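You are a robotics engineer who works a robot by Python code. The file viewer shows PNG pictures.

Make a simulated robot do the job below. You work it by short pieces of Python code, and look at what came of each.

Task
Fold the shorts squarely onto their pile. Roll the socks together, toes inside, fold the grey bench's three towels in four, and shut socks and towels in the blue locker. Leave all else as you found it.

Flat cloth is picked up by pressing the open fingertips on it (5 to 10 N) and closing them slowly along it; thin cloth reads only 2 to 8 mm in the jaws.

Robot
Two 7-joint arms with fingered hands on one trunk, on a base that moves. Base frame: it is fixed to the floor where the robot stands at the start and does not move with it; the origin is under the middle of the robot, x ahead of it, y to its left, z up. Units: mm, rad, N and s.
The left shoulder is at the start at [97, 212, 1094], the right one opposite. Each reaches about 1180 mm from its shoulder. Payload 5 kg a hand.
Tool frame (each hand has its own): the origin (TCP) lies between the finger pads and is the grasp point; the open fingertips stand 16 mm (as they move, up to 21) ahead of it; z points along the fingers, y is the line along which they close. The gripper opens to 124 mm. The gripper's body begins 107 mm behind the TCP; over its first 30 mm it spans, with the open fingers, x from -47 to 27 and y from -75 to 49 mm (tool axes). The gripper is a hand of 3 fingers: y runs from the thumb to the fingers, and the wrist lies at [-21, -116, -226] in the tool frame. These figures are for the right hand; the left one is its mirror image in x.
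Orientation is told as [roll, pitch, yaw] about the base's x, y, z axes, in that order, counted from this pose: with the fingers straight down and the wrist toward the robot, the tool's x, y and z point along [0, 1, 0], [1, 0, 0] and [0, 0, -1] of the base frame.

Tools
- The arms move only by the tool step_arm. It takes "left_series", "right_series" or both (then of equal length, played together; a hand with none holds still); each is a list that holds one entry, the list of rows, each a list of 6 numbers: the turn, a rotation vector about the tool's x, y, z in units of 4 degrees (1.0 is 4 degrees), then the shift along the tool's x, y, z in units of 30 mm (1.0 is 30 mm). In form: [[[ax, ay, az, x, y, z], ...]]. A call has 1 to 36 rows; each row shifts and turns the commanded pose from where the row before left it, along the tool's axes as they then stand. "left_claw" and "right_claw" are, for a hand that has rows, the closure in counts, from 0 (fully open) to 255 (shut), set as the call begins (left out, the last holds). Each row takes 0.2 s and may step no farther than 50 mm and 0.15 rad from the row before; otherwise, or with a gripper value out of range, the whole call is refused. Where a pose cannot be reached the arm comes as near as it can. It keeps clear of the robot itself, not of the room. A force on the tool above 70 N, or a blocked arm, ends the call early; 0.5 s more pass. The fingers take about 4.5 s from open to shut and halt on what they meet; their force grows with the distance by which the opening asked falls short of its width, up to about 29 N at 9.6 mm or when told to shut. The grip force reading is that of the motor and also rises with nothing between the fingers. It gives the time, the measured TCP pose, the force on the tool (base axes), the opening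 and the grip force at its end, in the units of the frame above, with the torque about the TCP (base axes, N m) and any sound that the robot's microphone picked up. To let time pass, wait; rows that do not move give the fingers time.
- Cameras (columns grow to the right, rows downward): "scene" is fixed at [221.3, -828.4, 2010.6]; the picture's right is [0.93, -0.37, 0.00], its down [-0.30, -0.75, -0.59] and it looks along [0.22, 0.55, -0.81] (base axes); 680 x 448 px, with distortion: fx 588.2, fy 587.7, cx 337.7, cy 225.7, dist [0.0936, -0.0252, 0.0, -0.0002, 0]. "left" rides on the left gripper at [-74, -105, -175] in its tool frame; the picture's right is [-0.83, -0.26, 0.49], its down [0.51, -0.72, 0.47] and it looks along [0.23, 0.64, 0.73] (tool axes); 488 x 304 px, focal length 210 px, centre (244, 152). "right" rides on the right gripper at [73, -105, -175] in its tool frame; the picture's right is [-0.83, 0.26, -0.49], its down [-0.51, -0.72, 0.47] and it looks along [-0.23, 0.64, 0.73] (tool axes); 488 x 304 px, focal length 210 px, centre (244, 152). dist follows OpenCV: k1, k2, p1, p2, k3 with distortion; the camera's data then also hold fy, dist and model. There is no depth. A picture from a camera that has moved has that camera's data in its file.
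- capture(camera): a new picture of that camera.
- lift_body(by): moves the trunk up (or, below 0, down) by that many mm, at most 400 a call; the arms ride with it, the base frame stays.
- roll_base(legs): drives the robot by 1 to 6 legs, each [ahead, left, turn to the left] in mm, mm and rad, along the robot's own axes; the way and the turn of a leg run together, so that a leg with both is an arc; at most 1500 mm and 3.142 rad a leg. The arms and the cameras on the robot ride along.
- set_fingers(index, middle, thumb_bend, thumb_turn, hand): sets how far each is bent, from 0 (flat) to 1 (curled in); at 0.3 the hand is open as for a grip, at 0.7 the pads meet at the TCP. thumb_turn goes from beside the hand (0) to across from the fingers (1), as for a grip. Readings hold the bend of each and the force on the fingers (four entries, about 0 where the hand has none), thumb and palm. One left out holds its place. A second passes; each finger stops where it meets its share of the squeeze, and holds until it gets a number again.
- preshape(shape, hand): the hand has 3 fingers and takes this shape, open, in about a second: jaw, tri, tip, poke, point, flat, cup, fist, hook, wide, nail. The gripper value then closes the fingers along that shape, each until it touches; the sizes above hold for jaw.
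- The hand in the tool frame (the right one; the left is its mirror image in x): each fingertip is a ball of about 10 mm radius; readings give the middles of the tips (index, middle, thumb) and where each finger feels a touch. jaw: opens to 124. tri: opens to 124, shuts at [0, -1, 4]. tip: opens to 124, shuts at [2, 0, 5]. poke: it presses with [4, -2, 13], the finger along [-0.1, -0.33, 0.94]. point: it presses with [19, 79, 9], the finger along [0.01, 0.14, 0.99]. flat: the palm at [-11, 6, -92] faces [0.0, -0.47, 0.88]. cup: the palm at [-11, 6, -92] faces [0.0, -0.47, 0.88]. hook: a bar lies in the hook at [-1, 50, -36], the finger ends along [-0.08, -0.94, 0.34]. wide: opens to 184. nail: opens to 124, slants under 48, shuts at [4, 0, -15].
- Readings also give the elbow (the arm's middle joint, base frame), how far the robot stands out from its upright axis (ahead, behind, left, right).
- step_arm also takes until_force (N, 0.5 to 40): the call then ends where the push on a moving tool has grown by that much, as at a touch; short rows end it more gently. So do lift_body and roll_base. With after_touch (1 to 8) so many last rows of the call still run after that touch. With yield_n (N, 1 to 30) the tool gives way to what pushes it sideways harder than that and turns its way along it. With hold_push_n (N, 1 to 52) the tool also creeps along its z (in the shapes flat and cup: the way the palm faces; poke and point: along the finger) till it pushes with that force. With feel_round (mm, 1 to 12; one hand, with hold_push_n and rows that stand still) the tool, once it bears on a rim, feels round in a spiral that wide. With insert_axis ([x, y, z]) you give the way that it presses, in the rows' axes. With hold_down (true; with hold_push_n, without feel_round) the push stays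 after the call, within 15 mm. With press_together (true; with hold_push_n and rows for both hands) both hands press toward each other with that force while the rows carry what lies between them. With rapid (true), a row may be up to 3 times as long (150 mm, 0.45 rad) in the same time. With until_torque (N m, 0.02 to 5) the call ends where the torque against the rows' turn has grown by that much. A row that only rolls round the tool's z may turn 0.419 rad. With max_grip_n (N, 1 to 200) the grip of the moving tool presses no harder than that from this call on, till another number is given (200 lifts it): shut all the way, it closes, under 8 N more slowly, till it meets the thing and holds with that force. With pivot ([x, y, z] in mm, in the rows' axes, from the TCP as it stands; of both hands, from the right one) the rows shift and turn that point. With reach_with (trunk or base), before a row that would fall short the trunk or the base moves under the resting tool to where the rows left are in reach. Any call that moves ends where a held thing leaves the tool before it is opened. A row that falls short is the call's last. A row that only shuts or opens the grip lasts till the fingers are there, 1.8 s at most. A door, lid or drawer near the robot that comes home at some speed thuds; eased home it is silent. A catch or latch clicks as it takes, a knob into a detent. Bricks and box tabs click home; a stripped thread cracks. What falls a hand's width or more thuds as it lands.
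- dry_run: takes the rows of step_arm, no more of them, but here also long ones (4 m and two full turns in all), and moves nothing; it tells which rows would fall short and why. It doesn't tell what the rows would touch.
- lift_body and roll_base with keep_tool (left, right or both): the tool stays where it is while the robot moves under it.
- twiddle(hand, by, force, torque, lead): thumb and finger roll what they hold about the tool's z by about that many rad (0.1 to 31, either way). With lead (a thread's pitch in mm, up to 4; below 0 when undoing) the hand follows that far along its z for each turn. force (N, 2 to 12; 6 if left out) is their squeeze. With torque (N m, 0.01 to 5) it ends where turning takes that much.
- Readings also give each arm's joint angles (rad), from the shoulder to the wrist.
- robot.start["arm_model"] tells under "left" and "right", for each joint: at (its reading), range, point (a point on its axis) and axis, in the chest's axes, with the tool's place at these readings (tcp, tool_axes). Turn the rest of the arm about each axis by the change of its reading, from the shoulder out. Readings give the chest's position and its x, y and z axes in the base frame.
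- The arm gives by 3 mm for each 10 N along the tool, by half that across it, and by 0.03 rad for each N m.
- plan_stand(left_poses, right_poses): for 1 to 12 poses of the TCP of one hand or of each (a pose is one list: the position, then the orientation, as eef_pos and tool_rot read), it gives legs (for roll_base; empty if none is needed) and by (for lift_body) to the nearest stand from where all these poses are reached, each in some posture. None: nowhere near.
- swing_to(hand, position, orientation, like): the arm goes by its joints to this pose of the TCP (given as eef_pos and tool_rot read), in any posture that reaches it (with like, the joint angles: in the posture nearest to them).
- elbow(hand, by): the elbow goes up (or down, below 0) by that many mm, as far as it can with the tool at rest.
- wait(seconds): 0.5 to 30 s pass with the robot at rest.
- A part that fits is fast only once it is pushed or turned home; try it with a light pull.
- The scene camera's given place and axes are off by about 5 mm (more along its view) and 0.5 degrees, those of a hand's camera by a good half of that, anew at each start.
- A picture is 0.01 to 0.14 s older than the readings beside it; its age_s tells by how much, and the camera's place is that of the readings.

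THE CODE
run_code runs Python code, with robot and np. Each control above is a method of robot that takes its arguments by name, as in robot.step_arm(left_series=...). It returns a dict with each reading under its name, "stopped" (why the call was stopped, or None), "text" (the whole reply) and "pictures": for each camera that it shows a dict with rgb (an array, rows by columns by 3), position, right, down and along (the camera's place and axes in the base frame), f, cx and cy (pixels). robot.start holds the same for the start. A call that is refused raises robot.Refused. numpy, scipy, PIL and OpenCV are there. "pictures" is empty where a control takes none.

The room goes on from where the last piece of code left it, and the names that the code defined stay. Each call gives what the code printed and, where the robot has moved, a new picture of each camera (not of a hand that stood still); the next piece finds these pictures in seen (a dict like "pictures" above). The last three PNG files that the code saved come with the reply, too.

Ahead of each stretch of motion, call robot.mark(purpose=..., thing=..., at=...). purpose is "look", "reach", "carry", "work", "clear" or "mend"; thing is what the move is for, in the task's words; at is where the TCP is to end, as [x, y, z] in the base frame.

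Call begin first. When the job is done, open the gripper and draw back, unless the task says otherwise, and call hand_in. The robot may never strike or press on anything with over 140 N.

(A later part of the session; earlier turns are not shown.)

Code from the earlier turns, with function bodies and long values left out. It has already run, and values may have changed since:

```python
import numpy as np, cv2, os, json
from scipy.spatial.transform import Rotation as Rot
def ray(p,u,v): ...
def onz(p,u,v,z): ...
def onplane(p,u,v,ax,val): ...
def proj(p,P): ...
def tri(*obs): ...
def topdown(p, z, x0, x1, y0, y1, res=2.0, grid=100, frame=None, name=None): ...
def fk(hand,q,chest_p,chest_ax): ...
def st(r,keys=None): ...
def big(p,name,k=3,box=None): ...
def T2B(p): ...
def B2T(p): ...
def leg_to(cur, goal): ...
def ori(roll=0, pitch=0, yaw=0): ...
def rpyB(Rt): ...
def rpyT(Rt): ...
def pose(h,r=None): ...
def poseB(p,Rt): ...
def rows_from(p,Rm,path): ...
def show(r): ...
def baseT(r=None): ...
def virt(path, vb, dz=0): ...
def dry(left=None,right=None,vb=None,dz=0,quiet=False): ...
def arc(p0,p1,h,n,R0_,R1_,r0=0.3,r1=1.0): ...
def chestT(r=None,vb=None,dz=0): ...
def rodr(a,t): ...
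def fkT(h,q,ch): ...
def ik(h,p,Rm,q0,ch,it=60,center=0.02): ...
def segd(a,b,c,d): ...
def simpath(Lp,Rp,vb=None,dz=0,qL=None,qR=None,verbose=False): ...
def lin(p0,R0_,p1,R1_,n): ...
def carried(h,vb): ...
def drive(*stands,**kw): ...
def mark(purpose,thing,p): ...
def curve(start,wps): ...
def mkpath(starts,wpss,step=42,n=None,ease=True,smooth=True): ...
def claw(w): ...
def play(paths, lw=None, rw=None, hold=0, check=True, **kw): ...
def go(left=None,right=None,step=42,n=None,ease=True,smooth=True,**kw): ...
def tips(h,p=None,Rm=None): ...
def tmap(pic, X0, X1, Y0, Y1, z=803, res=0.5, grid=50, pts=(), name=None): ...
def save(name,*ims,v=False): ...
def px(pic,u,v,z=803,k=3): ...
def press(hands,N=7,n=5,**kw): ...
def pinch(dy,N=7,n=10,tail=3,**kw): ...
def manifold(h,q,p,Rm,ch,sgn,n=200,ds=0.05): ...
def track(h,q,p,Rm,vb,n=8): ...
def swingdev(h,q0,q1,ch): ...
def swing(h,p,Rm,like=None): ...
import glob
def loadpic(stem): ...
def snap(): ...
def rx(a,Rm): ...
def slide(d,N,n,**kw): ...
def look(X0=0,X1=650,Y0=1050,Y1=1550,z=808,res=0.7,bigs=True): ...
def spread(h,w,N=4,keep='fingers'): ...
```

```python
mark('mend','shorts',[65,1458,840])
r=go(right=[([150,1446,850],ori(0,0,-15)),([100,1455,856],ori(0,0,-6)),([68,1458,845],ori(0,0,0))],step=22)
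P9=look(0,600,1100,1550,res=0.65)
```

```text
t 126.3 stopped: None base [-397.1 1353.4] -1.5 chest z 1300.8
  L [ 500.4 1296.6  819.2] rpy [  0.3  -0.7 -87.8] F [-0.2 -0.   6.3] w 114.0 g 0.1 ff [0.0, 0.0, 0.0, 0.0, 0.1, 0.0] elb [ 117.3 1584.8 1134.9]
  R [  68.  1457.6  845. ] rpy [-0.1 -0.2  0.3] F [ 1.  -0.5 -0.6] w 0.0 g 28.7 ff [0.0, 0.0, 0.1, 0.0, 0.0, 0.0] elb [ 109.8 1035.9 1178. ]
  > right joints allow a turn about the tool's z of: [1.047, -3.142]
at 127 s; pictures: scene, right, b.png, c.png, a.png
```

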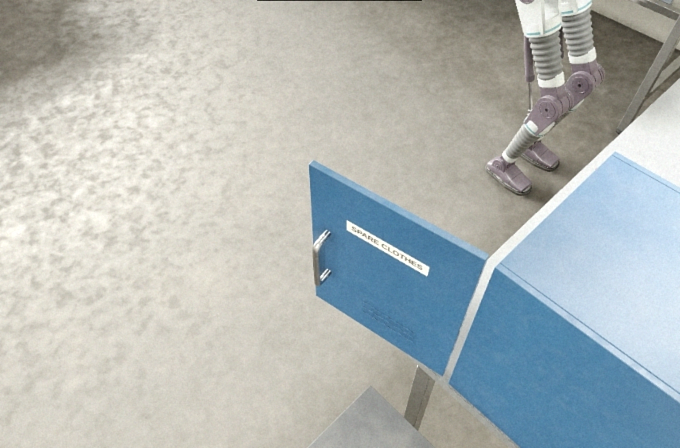

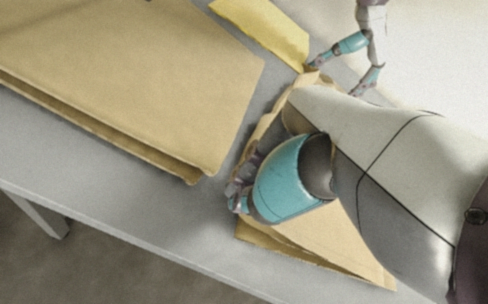

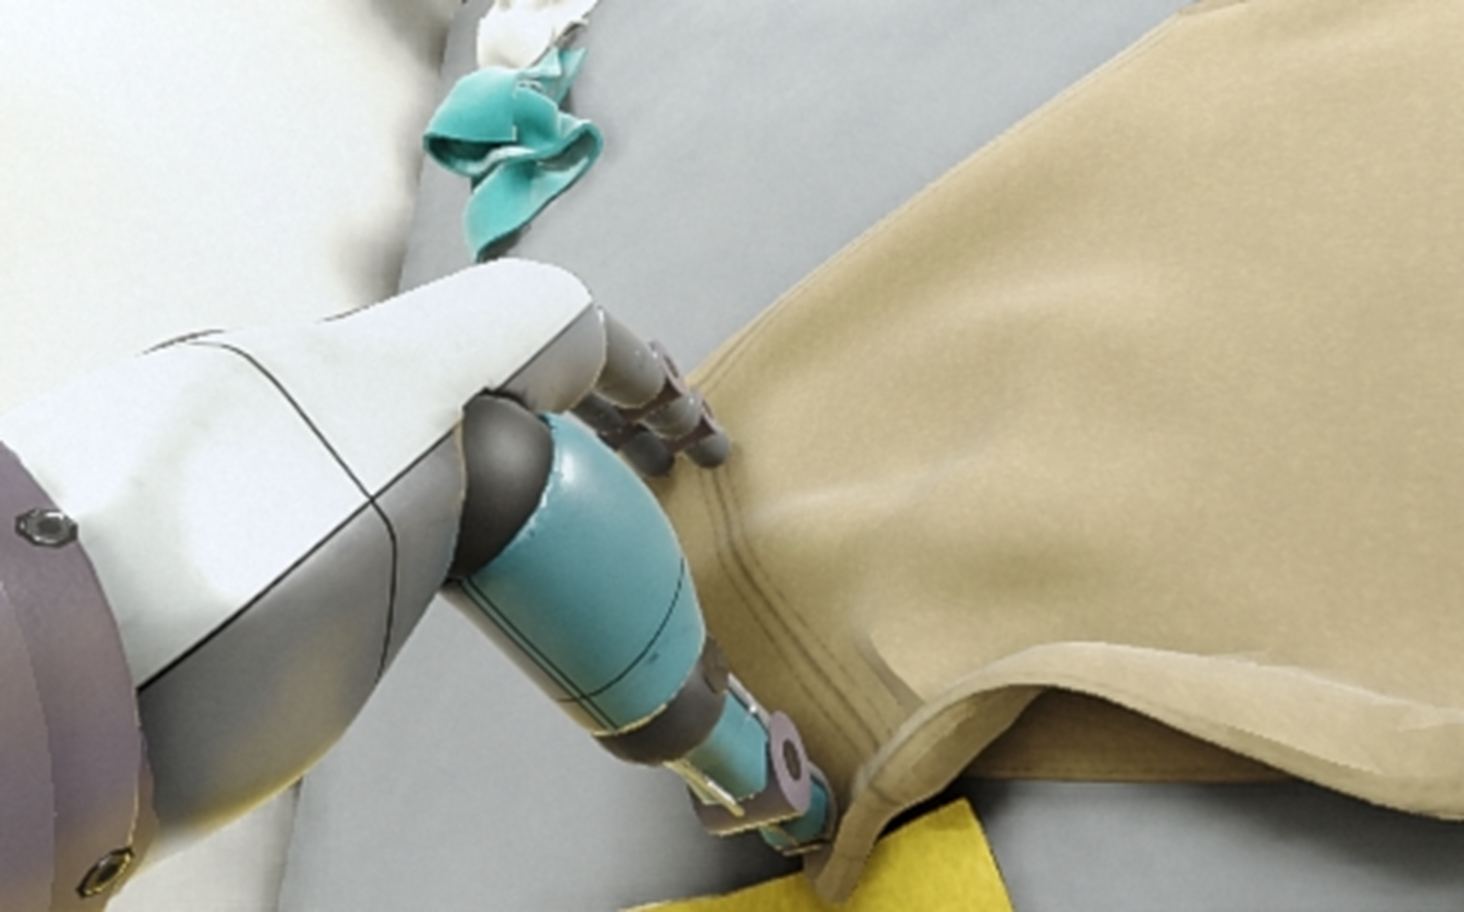

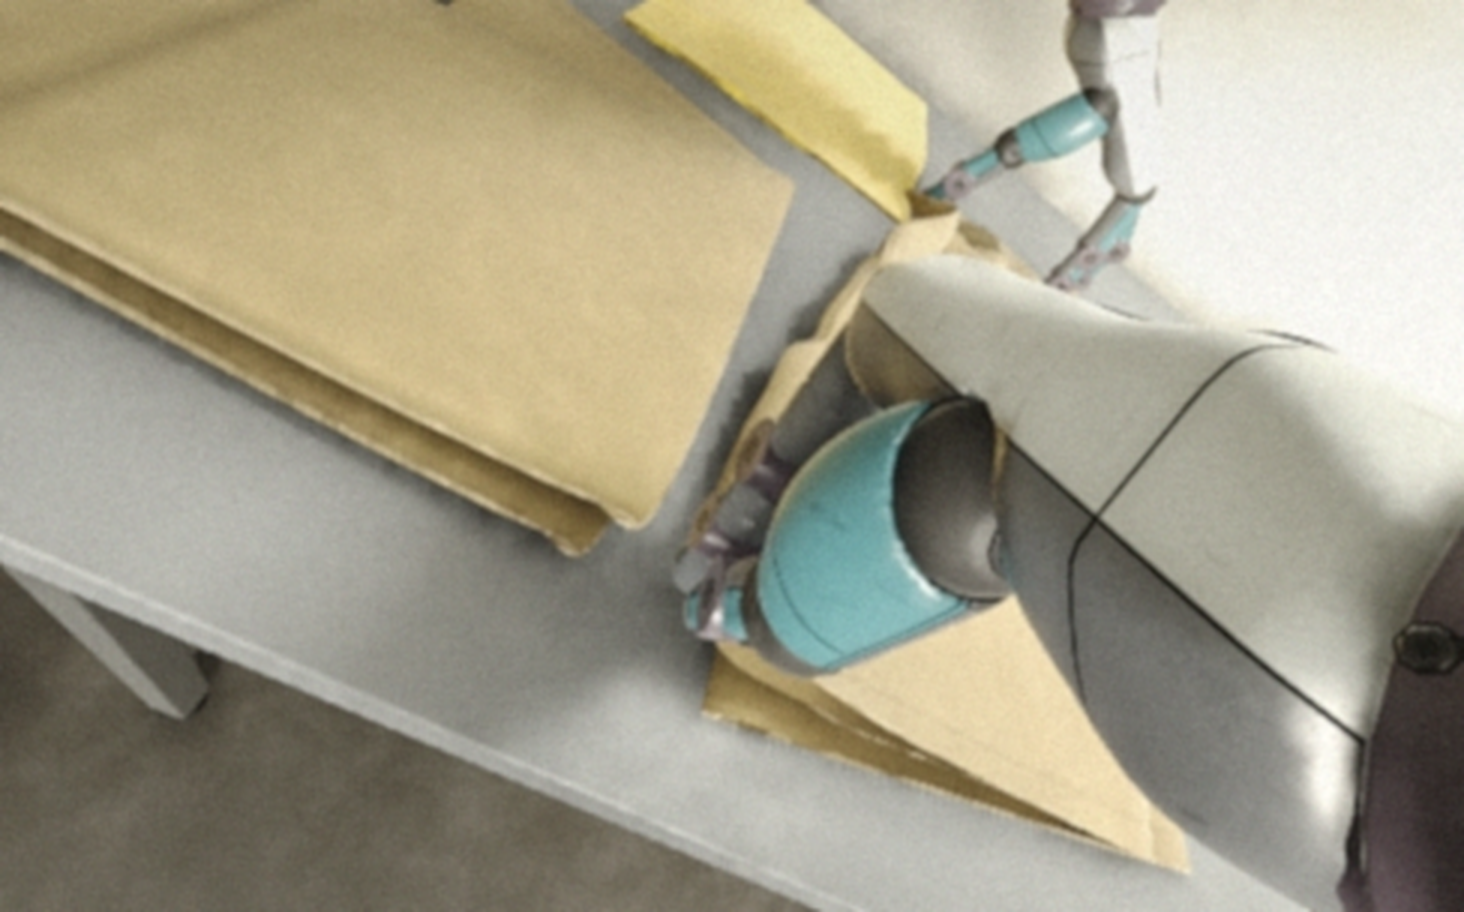

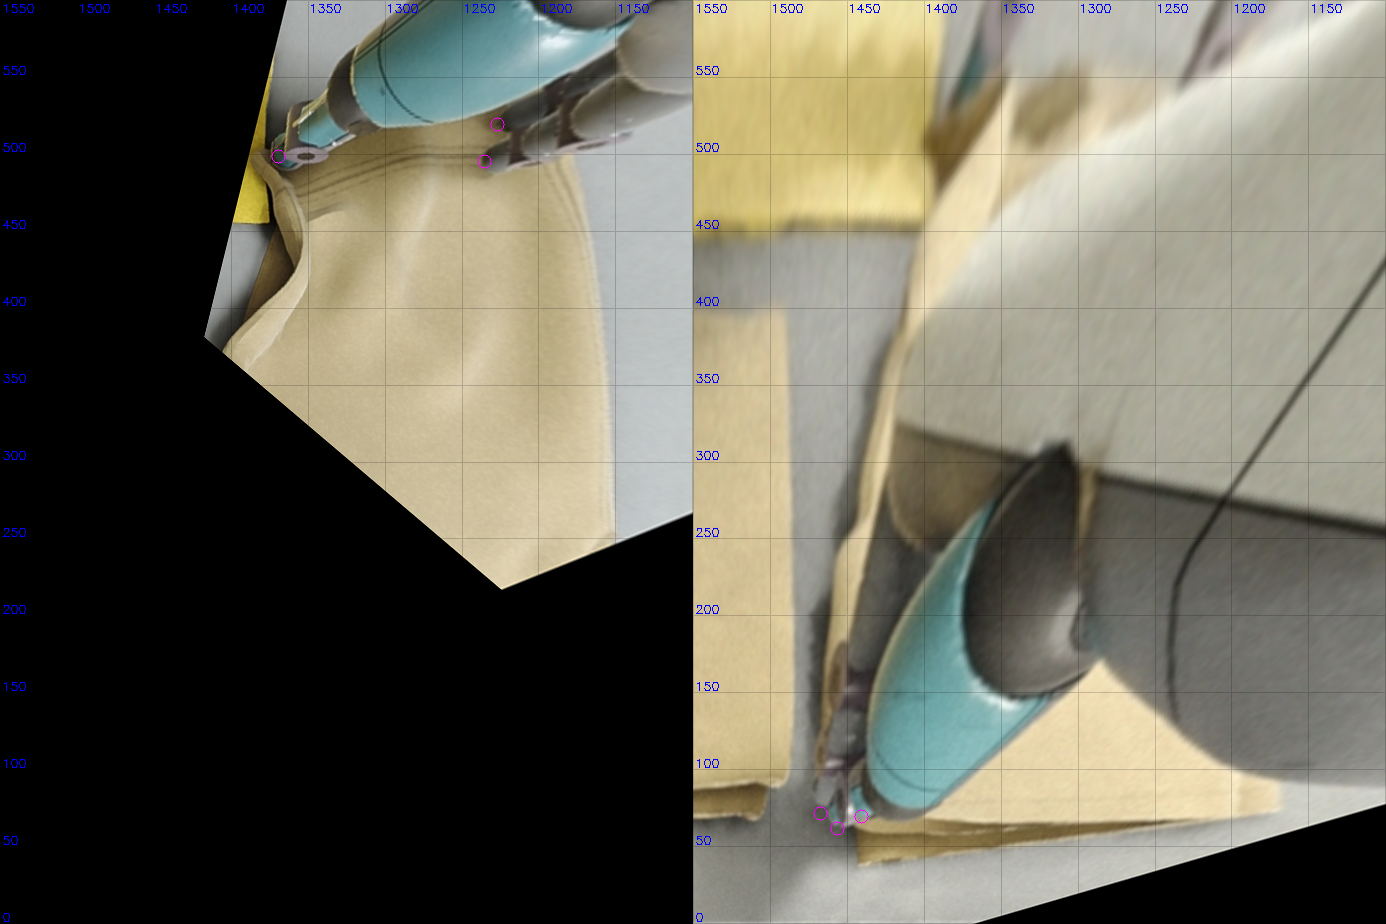

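```python
r=go(right=[([50,1452,826],ori())],step=14)
mark('clear','shorts',[150,1200,950])
r=show(robot.step_arm(right_series=[[[0.]*6]*4],right_claw=claw(56)))
r=go(left=[([503,1296,850],ori(0,0,-88)),([440,1370,960],ori(0,0,-60)),([330,1420,990],ori(0,0,-25))],right=[([45,1452,858],ori()),([70,1330,960],ori(0,0,0)),([130,1170,980],ori(0,0,8))],lw=64,step=40)
P9=look(0,600,1100,1550,res=0.65)
```

```text
t 130.6 stopped: None base [-397.1 1353.4] -1.5 chest z 1300.7
  L [ 500.3 1296.4  819.4] rpy [  0.3  -0.7 -87.8] F [-0.2 -0.4  5.7] w 114.2 g 0.2 ff [0.1, 0.0, 0.0, 0.0, 0.0, 0.0] elb [ 117.3 1584.8 1134.9]
  R [  50.3 1451.3  826.2] rpy [ 0.2  0.2 -0.3] F [ 1.2  0.1 -0.3] w 0.0 g 29.1 ff [0.0, 0.0, 0.1, 0.0, 0.0, 0.1] elb [ 105.5 1036.4 1163.9]
  > right joints allow a turn about the tool's z of: [1.047, -1.92]
t 132.8 stopped: None base [-397.1 1353.4] -1.5 chest z 1300.7
  L [ 500.3 1296.9  819.3] rpy [  0.3  -0.6 -87.8] F [-0.1  0.7  6.4] w 114.4 g 0.1 ff [0.0, 0.0, 0.0, 0.0, 0.0, 0.1] elb [ 117.3 1584.8 1134.9]
  R [  49.6 1451.8  825.7] rpy [ 0.2  0.2 -0.3] F [0.  0.6 0. ] w 55.0 g 0.0 ff [0.0, 0.0, 0.0, 0.0, 0.1, 0.0] elb [ 105.7 1036.3 1162.9]
  > right joints allow a turn about the tool's z of: [1.047, -1.92]
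NOT RUN: ['right hand would fall short: row 9 (row 9: joint 4 at its end (1 is at the shoulder); short by 18.0 mm and 0.017 rad; another posture of the arm reaches the last pose; with reach_with the robot looks for a place from which the rows are in reach)']
Traceback (most recent call last):
  File "code49", line 5, in <module>
    r=go(left=[([503,1296,850],ori(0,0,-88)),([440,1370,960],ori(0,0,-60)),([330,1420,990],ori(0,0,-25))],right=[([45,1452,858],ori()),([70,1330,960],ori(0,0,0)),([130,1170,980],ori(0,0,8))],lw=64,step=40)
  File "code18", line 52, in go
    return play({h:p for (h,_),p in zip(hs,ps)},**kw)
  File "code18", line 40, in play
    print('NOT RUN:',[l for l in d['text'].split('\n') if 'fingertips' not in l]);raise RuntimeError('out of reach')
                                                                                  ^^^^^^^^^^^^^^^^^^^^^^^^^^^^^^^^^^
RuntimeError: out of reach
at 133 s; pictures: scene, right
```

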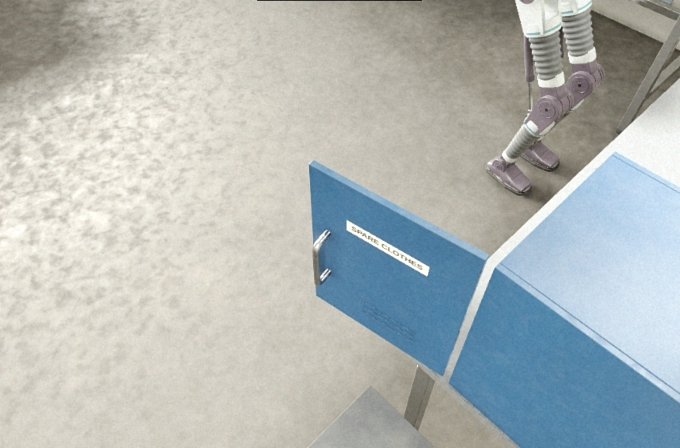

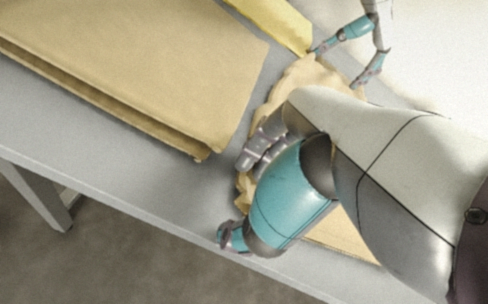

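```python
r=go(left=[([503,1296,850],ori(0,0,-88)),([440,1380,950],ori(0,0,-55)),([300,1450,970],ori(0,0,-12))],right=[([50,1450,858],ori()),([150,1330,935],ori(0,0,0)),([200,1130,960],ori(0,0,5))],lw=64,step=40)
P9=look(0,600,1100,1550,res=0.65)
```

```text
t 139.9 stopped: None base [-397.1 1353.4] -1.5 chest z 1301.3
  L [ 300.2 1447.7  968.3] rpy [  0.4   0.3 -12. ] F [0.1 0.4 0.1] w 63.2 g 0.1 ff [0.1, 0.0, 0.0, 0.0, 0.0, 0.0] elb [   5.1 1890.9 1222.1]
  R [ 200.8 1131.3  961. ] rpy [-0.1  0.1  5. ] F [ 0.1  0.4 -0.4] w 55.0 g 0.0 ff [0.0, 0.0, 0.0, 0.0, 0.1, 0.0] elb [-108.1  721.2 1304. ]
  > left joints allow a turn about the tool's z of: [3.84, -1.92]
  > right joints allow a turn about the tool's z of: [1.745, -4.014]
at 140 s; pictures: scene, right, left, b.png, c.png, a.png
```

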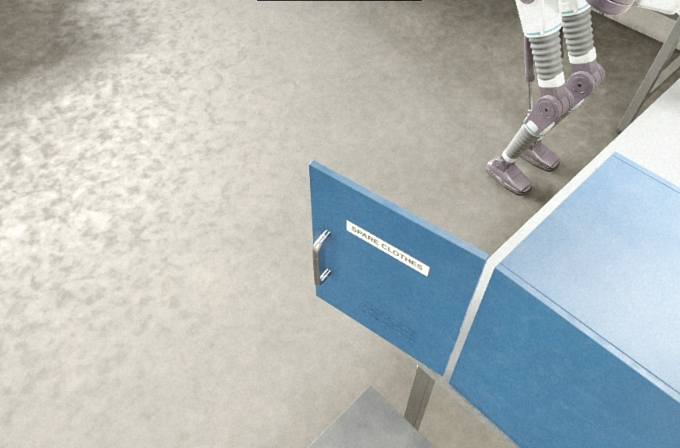

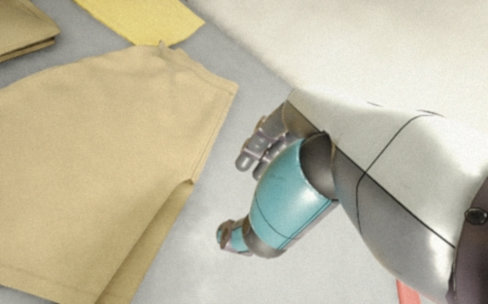

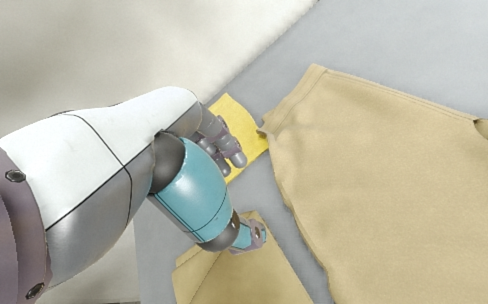

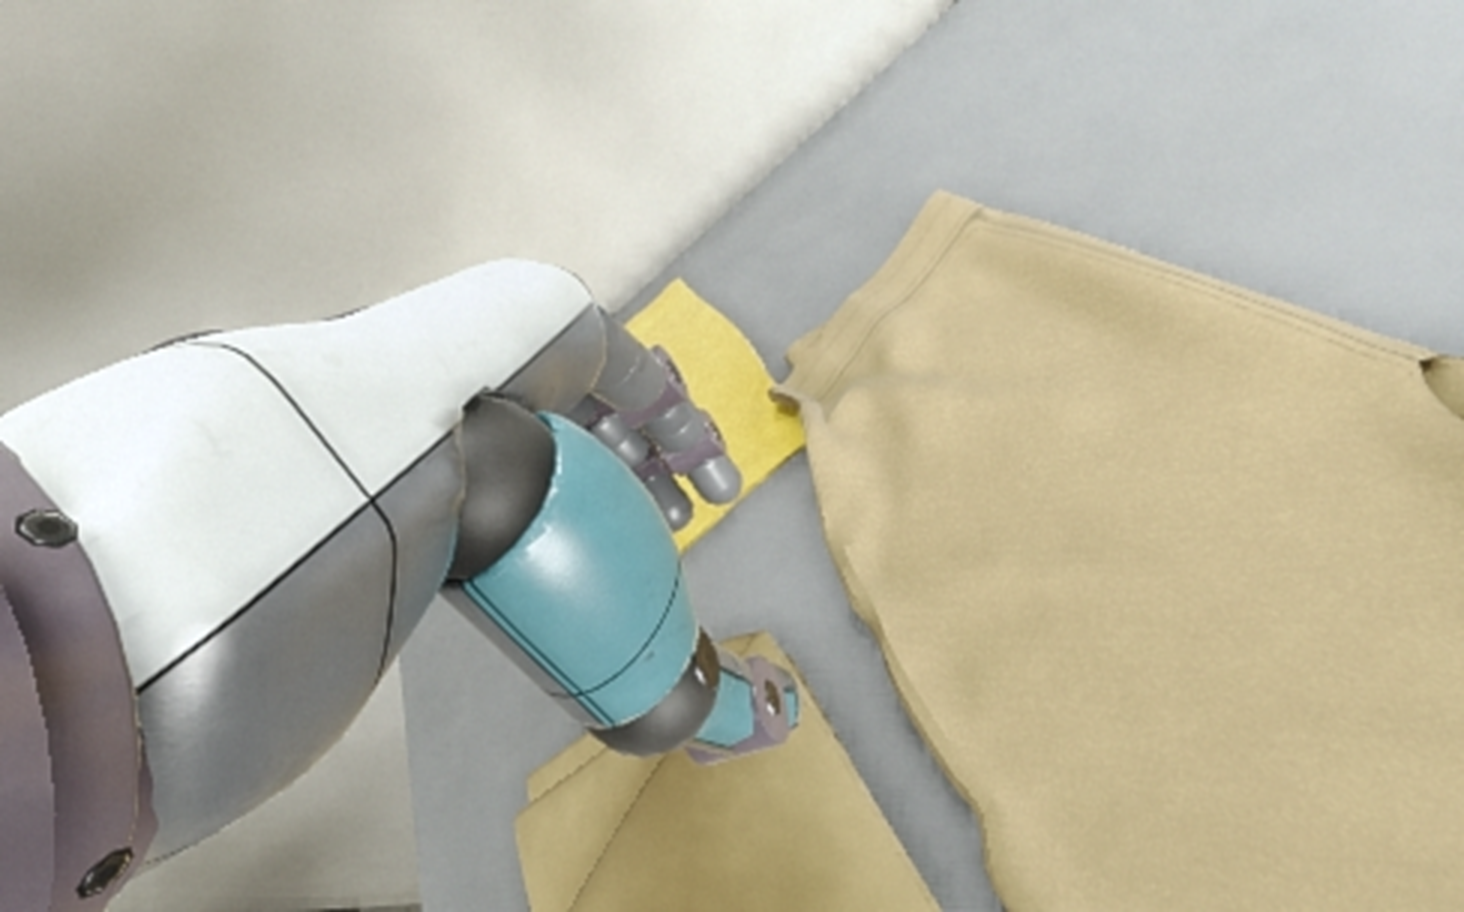

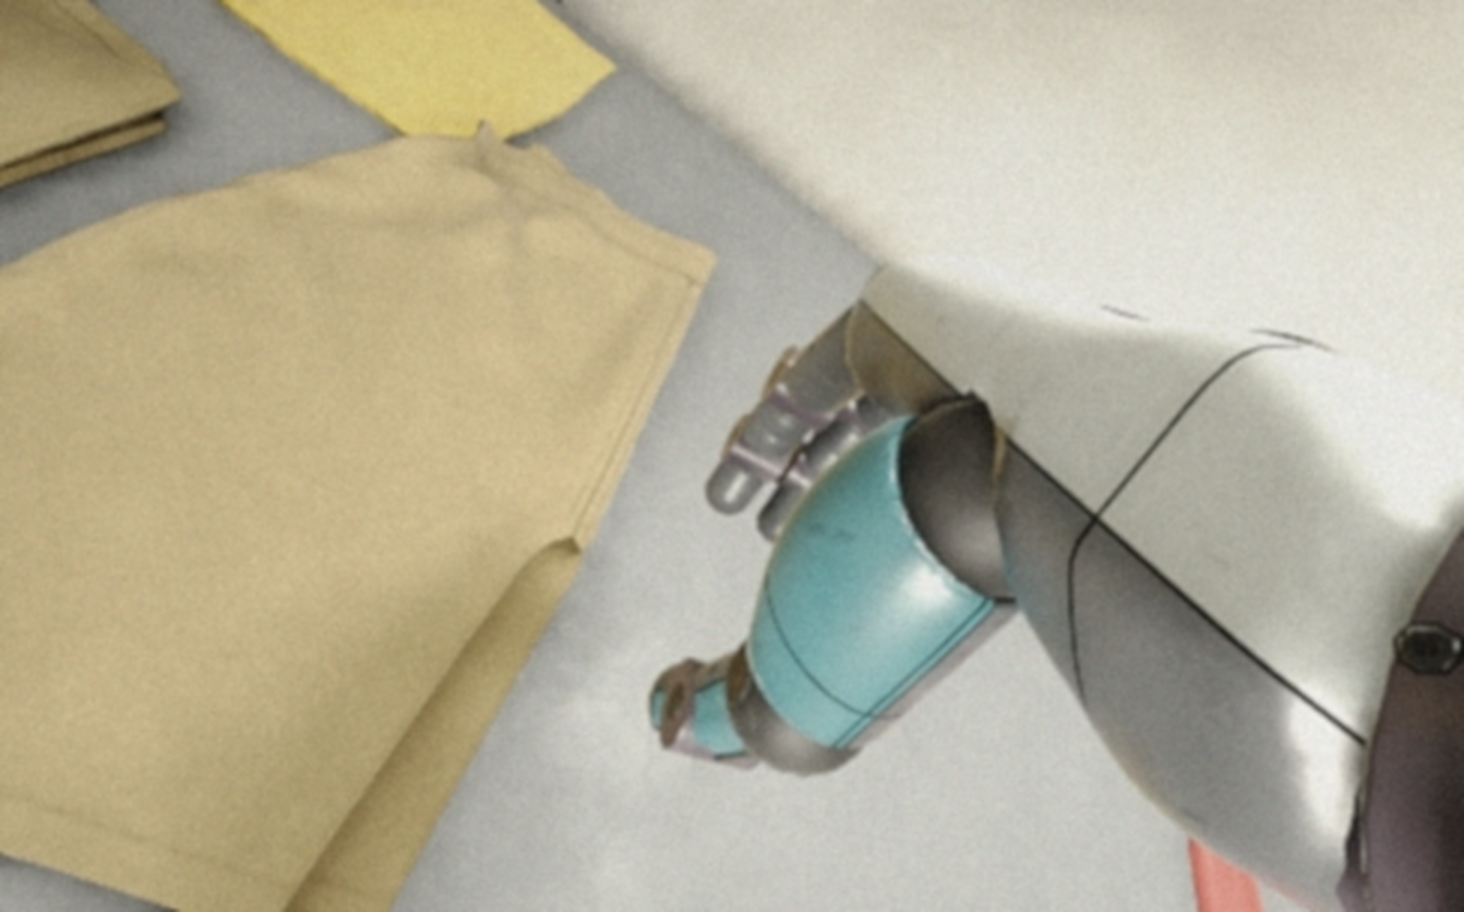

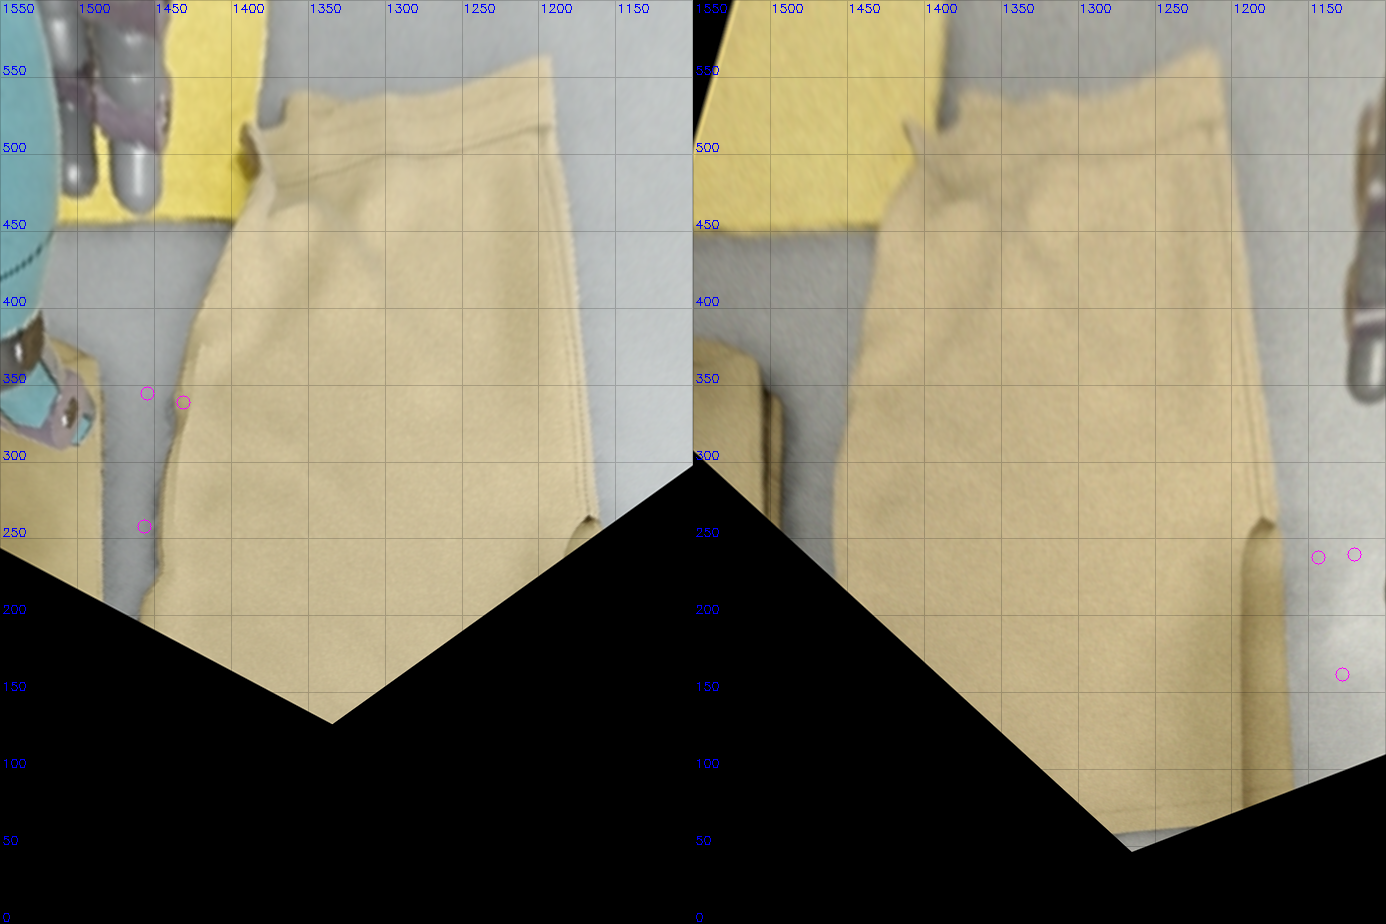

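```python
fs=sorted(glob.glob('pics/*_right.json'));allR=[loadpic(f[:-5]) for f in fs]
def findR(tcp):
    best=min(allR,key=lambda p:np.linalg.norm(B2T(p['position'])-np.array(tcp)));return best
for f,p in zip(fs,allR):print(f[5:8],B2T(p['position']),end=' | ')
```

```text
000 [  -2.4 -217.7 1350.4] | 001 [  -2.4 -217.7 1350.4] | 003 [  -0.4 -217.  1548.8] | 005 [-280.6 -764.8 1551.1] | 007 [-119.5  720.1 1551.1] | 010 [-119.5  720.1 1551.1] | 015 [-119.5  720.1 1551.1] | 028 [-119.5  720.1 1551.1] | 031 [-214.5  778.6 1551.3] | 034 [   6.8  911.5 1054.4] | 038 [  4.6 907.4 992.2] | 040 [ 24.7 907.6 992.6] | 044 [  23.6 1050.3 1178.9] | 047 [  25.  1051.9 1178.6] | 050 [  24.5 1086.4 1191.2] | 053 [  17.4 1513.8 1058.8] | 057 [  24.5 1182.2 1179.6] | 058 [  24.5 1182.2 1179.6] | 062 [  14.3 1504.6  973.7] | 063 [  14.3 1504.6  973.7] | 067 [  24.8 1585.9 1161.5] | 068 [  24.8 1585.9 1161.5] | 072 [  29.7 1378.9 1059.3] | 073 [  29.7 1378.9 1059.3] | 079 [  40.2 1440.5 1000.2] | 080 [  40.2 1440.5 1000.2] | 083 [  39.5 1517.8  994.6] | 084 [  39.5 1517.8  994.6] | 090 [  54.9 1529.7  997.7] | 091 [  54.9 1529.7  997.7] | 099 [  30.6 1402.3 1105.2] | 100 [  30.6 1402.3 1105.2] | 105 [ -16.7 1269.2  994.1] | 106 [ -16.7 1269.2  994.1] | 110 [ -16.6 1269.5  994. ] | 111 [ -16.6 1269.5  994. ] | 115 [  -0.9 1434.5 1102.2] | 116 [  -0.9 1434.5 1102.2] | 122 [  -1.3 1434.4 1102.2] | 123 [  -1.3 1434.4 1102.2] | 126 [  -1.2 1434.5 1102.3] | 127 [  -1.2 1434.5 1102.3] | 130 [  -1.2 1434.5 1102.3] | 131 [  -1.  1434.5 1102.1] | 137 [ 101.3 1546.5  997.3] | 138 [ 101.3 1546.7  997.2] | 142 [ -37.9 1530.9 1019.5] | 143 [ -37.8 1530.9 1019.5] | 148 [ -54.5 1524.8 1001.2] | 152 [  89.9 1195.5 1136. ] | 153 [  89.9 1195.5 1136. ] |
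at 140 s; pictures: none, as the robot has not moved
```

```python
G=lambda n,h='right':loadpic(f'pics/{n:03d}_{h}')
def tri3(*o):
    X,e=tri(*[(p,u/3,v/3) for p,u,v in o]);return B2T(X),e
print('near right',tri3((G(67),405,722),(G(115),335,562),(G(99),152,597),(G(83),520,713),(G(142),640,528)))
print('far right',tri3((G(67),620,358),(G(115),635,241),(G(99),527,215),(G(72),505,128),(G(152),181,97),(G(142),793,184)))
print('far left legs',tri3((G(67),385,137),(G(115),372,43),(G(99),210,0)))
print('lower near right',tri3((G(67),345,738),(G(115),280,583),(G(83),432,755),(G(142),578,556)))
print('waist far',px(G(67),127,99,835),px(G(67),225,160,835))
tmap(G(67),0,500,1400,1850,z=832,res=0.6,name='a.png')
```

```text
near right (array([  80.1, 1493.2,  826.6]), [1.4, 1.0, 1.1, 0.9, 0.1])
far right (array([ 352.4, 1494.2,  826.7]), [1.7, 0.9, 1.3, 2.4, 3.3, 2.5])
far left legs (array([ 357.7, 1691.5,  824.6]), [0.7, 1.1, 0.5])
lower near right (array([  68.3, 1506.4,  806.8]), [1.2, 0.8, 1.6, 0.7])
waist far [ 254.3 1755.3  835. ] [ 261.9 1716.4  835. ]
at 140 s; pictures: a.png
```

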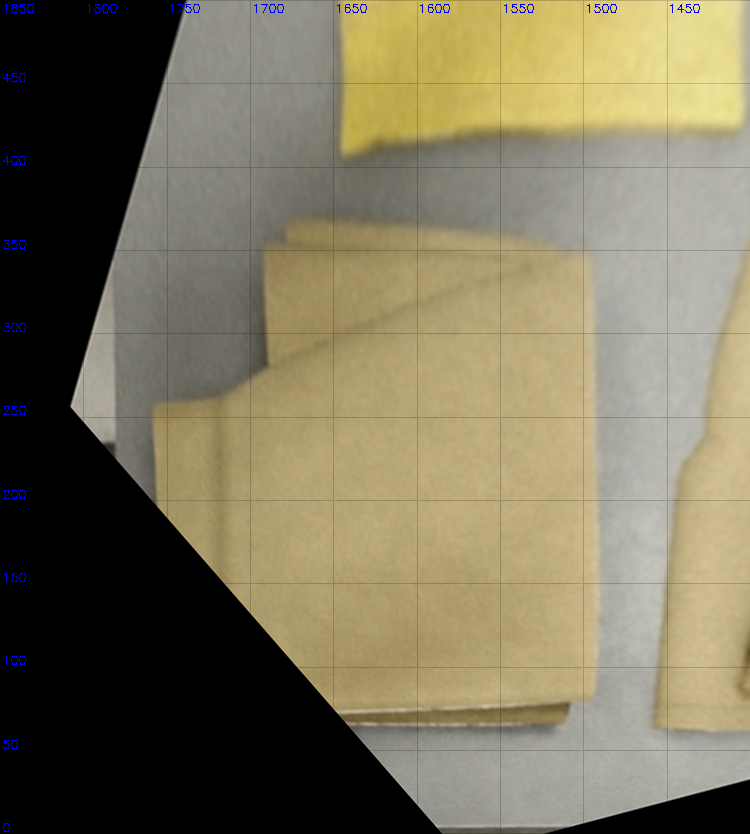

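```python
def rz(a,Rm): return Rot.from_euler('z',a,degrees=True).as_matrix()@Rm
def tilt(a,yaw): return rz(yaw,ori(0,-a,0))   # fingers tipped forward (away from the wrist) by a
print(tilt(30,0)[:,2])
dry([([281,1396,822],ori(0,0,-4)),([281,1396,1070],tilt(15,-4))],[([303,1200,822],ori(0,0,13)),([303,1200,1070],tilt(15,13))])
for vb in [(-340,1150,45),(-330,1200,40),(-330,1250,35),(-330,1180,50)]:
    Lq=[([149,1745,1060],tilt(15,80)),([149,1640,980],tilt(25,80)),([149,1525,855],tilt(38,80)),([149,1440,900],tilt(38,80))]
    Rq=[([346,1745,1060],tilt(15,97)),([346,1640,980],tilt(25,97)),([346,1525,855],tilt(38,97)),([346,1440,900],tilt(38,97))]
    print(vb,simpath(Lq,Rq,vb));dry(Lq,Rq,vb)
```

```text
[ 0.5  0.  -0.9]
every row is in reach
(-340, 1150, 45) ({'left': np.float64(0.0), 'right': np.float64(0.0)}, 197)
every row is in reach
(-330, 1200, 40) ({'left': np.float64(6.9), 'right': np.float64(0.0)}, 197)
every row is in reach
(-330, 1250, 35) ({'left': np.float64(23.9), 'right': np.float64(0.0)}, 197)
every row is in reach
(-330, 1180, 50) ({'left': np.float64(36.5), 'right': np.float64(0.0)}, 197)
every row is in reach
at 140 s; pictures: scene
```

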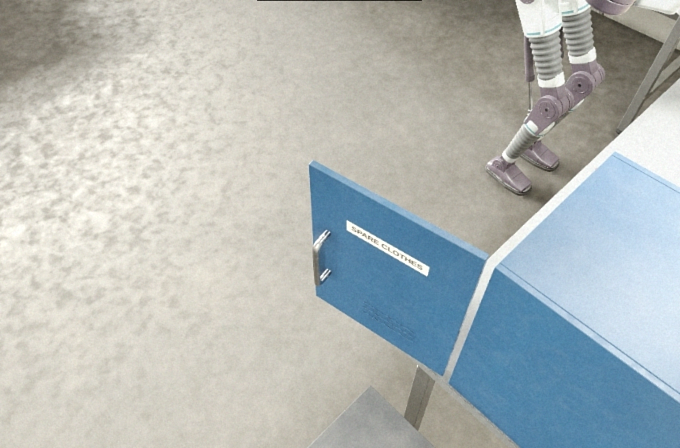

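```python
mark('reach','shorts',[303,1200,820])
r=go(left=[([283,1400,880],ori(0,0,-4)),([281,1396,828],ori(0,0,-4))],right=[([298,1195,880],ori(0,0,13)),([303,1200,828],ori(0,0,13))],lw=64,rw=64,step=35)
r=press(['left','right'],8,6)
mark('work','shorts',[303,1200,820])
r=pinch({'left':0,'right':0},8,n=12,tail=3)
P9=look(0,600,1100,1550,res=0.65)
```

```text
t 142.0 stopped: None base [-397.1 1353.4] -1.5 chest z 1300.3
  L [ 281.2 1397.   828.3] rpy [ 0.  -0.2 -4. ] F [0. 0. 0.] w 63.2 g 0.0 ff [0.0, 0.1, 0.1, 0.0, 0.1, 0.1] elb [  25.2 1837.2 1138.1]
  R [ 303.3 1200.5  828.4] rpy [ 0.2 -0.1 13.3] F [ 0.4  0.2 -0.3] w 62.4 g 0.0 ff [0.2, 0.1, 0.0, 0.0, 0.0, 0.0] elb [  -3.6  804.5 1242. ]
  > left joints allow a turn about the tool's z of: [4.014, -1.745]
  > right joints allow a turn about the tool's z of: [2.094, -0.524]
t 143.7 stopped: None base [-397.1 1353.4] -1.5 chest z 1300.5
  L [ 280.1 1397.   817.6] rpy [-0.1 -0.5 -3.9] F [0.6 1.8 8.3] w 64.0 g 0.0 ff [0.0, 0.1, 0.0, 0.1, 0.1, 0.1] elb [  22.6 1836.1 1131.1]
  R [ 303.5 1200.7  818.7] rpy [-0.  -0.4 13.3] F [-1.1 -0.8  8.3] w 63.6 g 0.0 ff [0.0, 0.0, 0.0, 0.1, 0.0, 0.1] elb [  -3.8  805.8 1234.1]
  > left joints allow a turn about the tool's z of: [1.047, -1.745]
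  > right joints allow a turn about the tool's z of: [2.094, -0.524]
t 149.6 stopped: None base [-397.1 1353.4] -1.5 chest z 1300.4
  L [ 281.  1396.4  818.3] rpy [ 0.1 -0.3 -4. ] F [0.8 1.  8.6] w 1.6 g 28.7 ff [0.0, 0.1, 0.1, 0.0, 0.1, 0.0] elb [  23.9 1834.5 1130.1]
  R [ 304.  1201.5  819.7] rpy [ 0.3 -0.3 13.3] F [0.9 3.1 7.9] w 0.0 g 29.2 ff [0.1, 0.1, 0.0, 0.0, 0.0, 0.0] elb [  -3.8  805.8 1234.1]
  > left joints allow a turn about the tool's z of: [1.047, -1.745]
  > right joints allow a turn about the tool's z of: [2.094, -0.524]
at 150 s; pictures: scene, right, left, b.png, c.png, a.png
```

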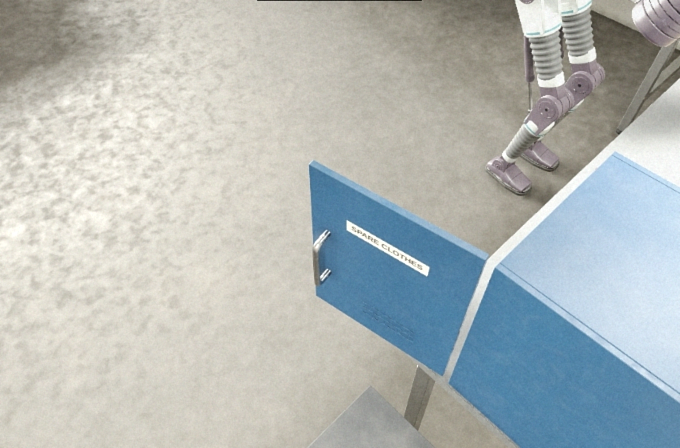

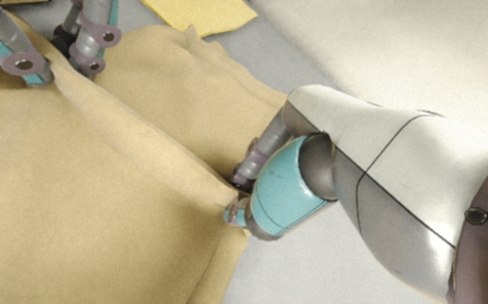

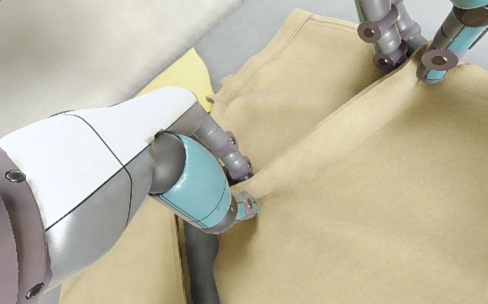

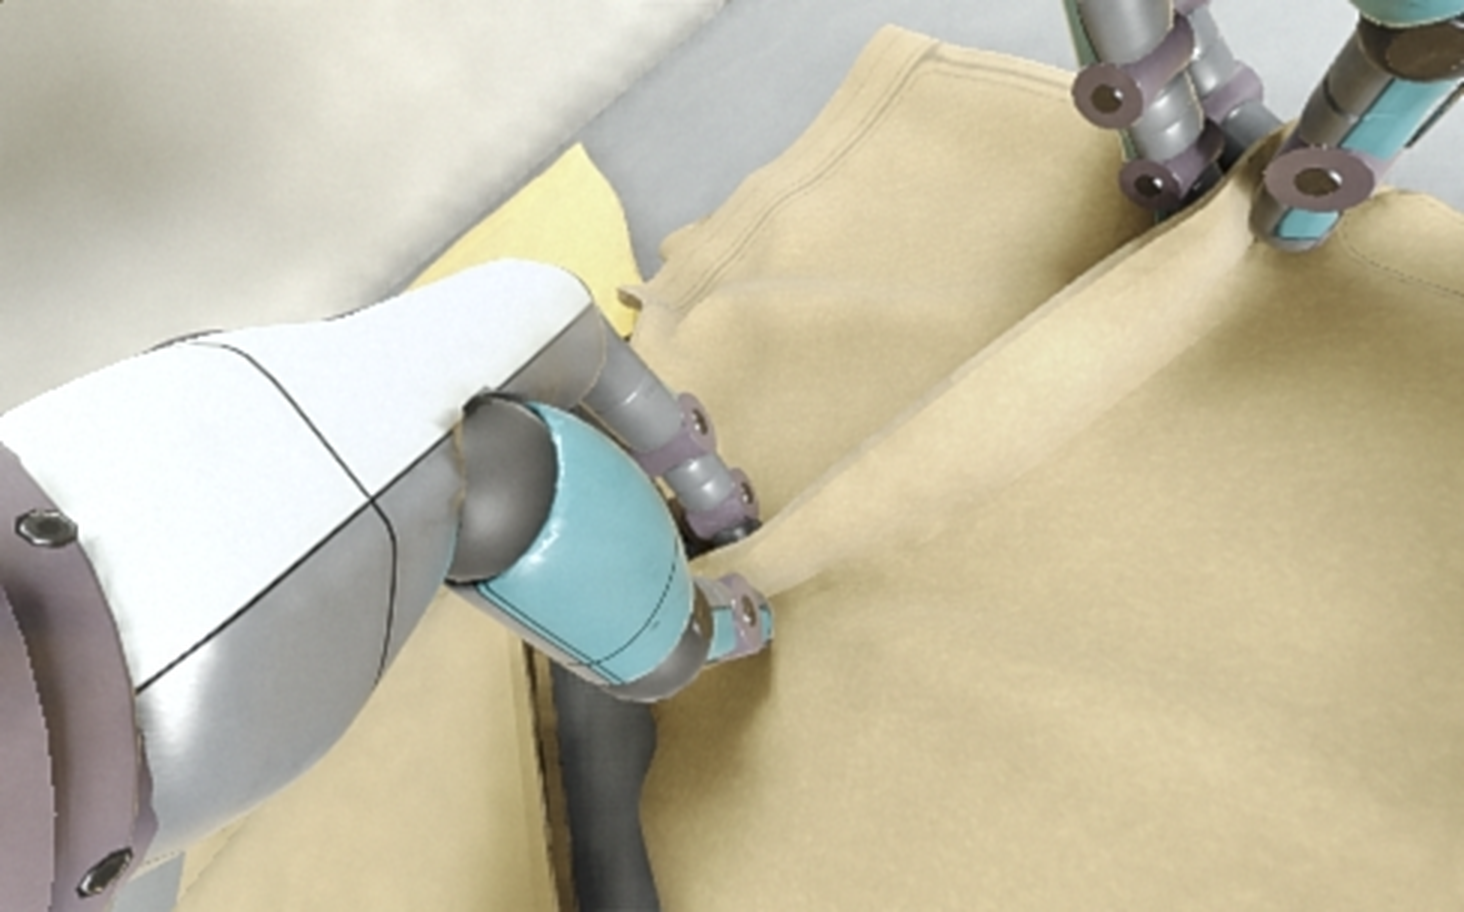

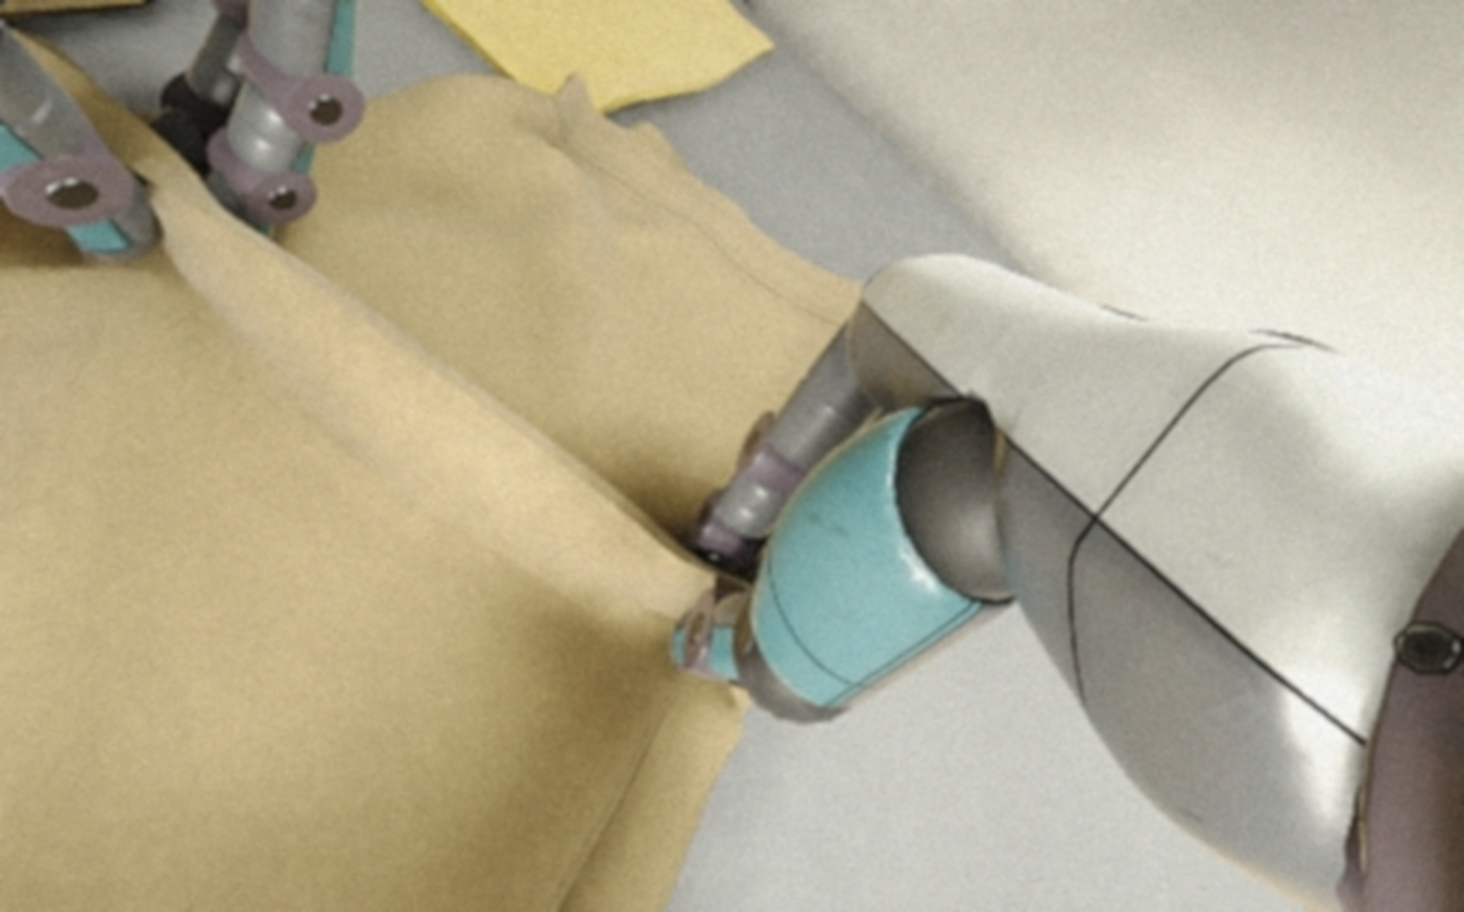

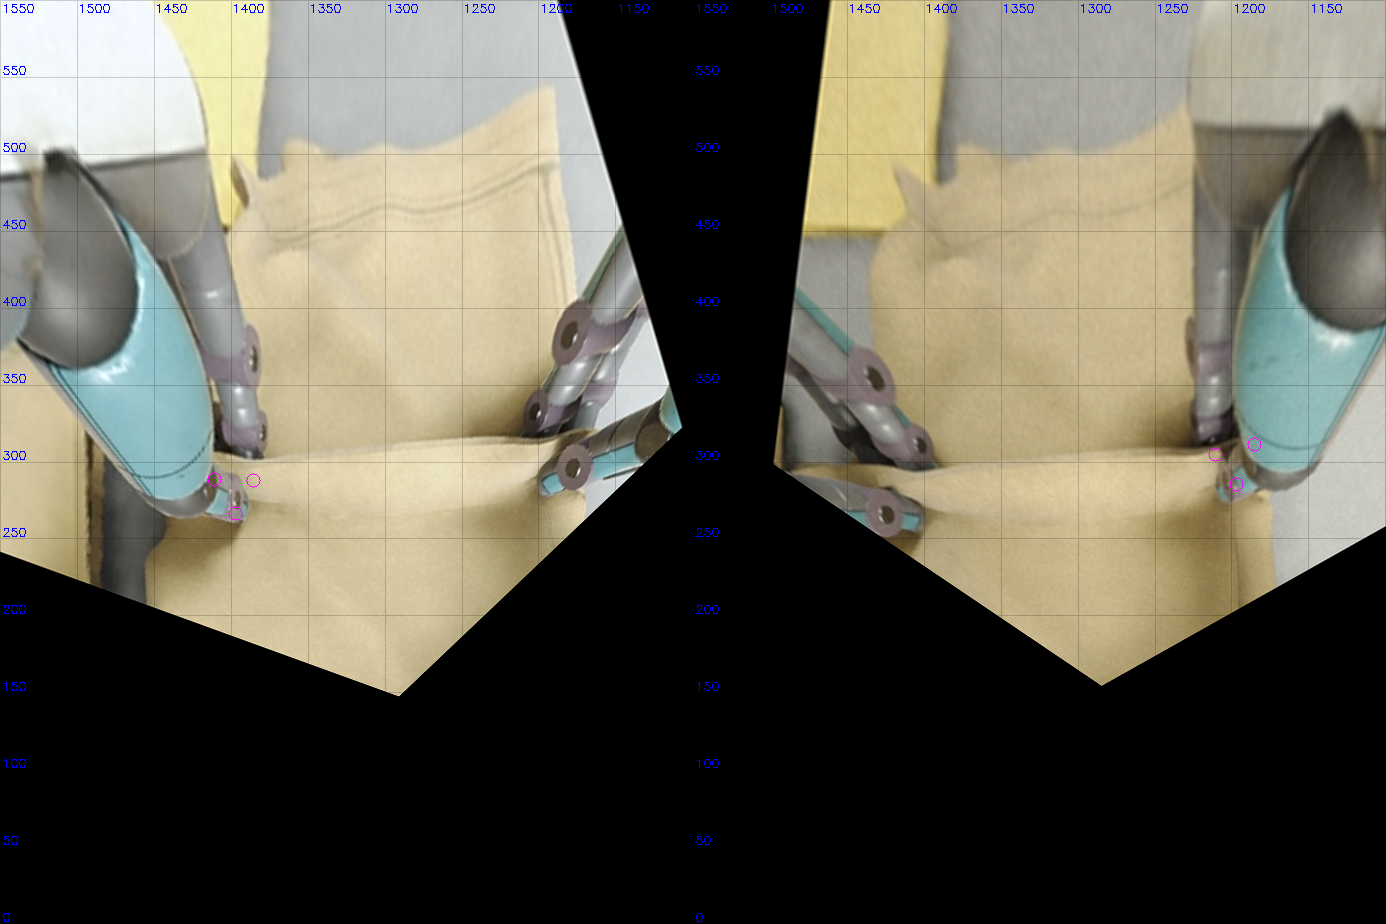

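```python
mark('carry','shorts',[346,1525,855])
pL,RL=pose('left');pR,RR=pose('right')
r=go(left=[([281,1396,960],ori(0,0,-4)),([281,1396,1085],tilt(8,-4))],right=[([303,1200,960],ori(0,0,13)),([303,1200,1085],tilt(8,13))],step=25)
P9=look(0,600,1100,1550,res=0.65)
```

```text
t 152.7 stopped: None base [-397.1 1353.4] -1.5 chest z 1300.8
  L [ 282.3 1396.3 1081.3] rpy [ 0.  -7.6 -3.9] F [-0.1 -0.9 -1.7] w 1.4 g 29.3 ff [0.1, 0.1, 0.0, 0.1, 0.1, 0.0] elb [  39.7 1857.1 1248.9]
  R [ 302.9 1200.4 1080.3] rpy [-0.3 -7.9 12.8] F [ 0.2  1.4 -1.2] w 0.0 g 28.8 ff [0.1, 0.0, 0.1, 0.0, 0.0, 0.0] elb [ -47.6  765.5 1351.1]
  > left joints allow a turn about the tool's z of: [4.189, -1.571]
  > right joints allow a turn about the tool's z of: [1.92, -3.84]
at 154 s; pictures: scene, right, left, b.png, c.png, a.png
```

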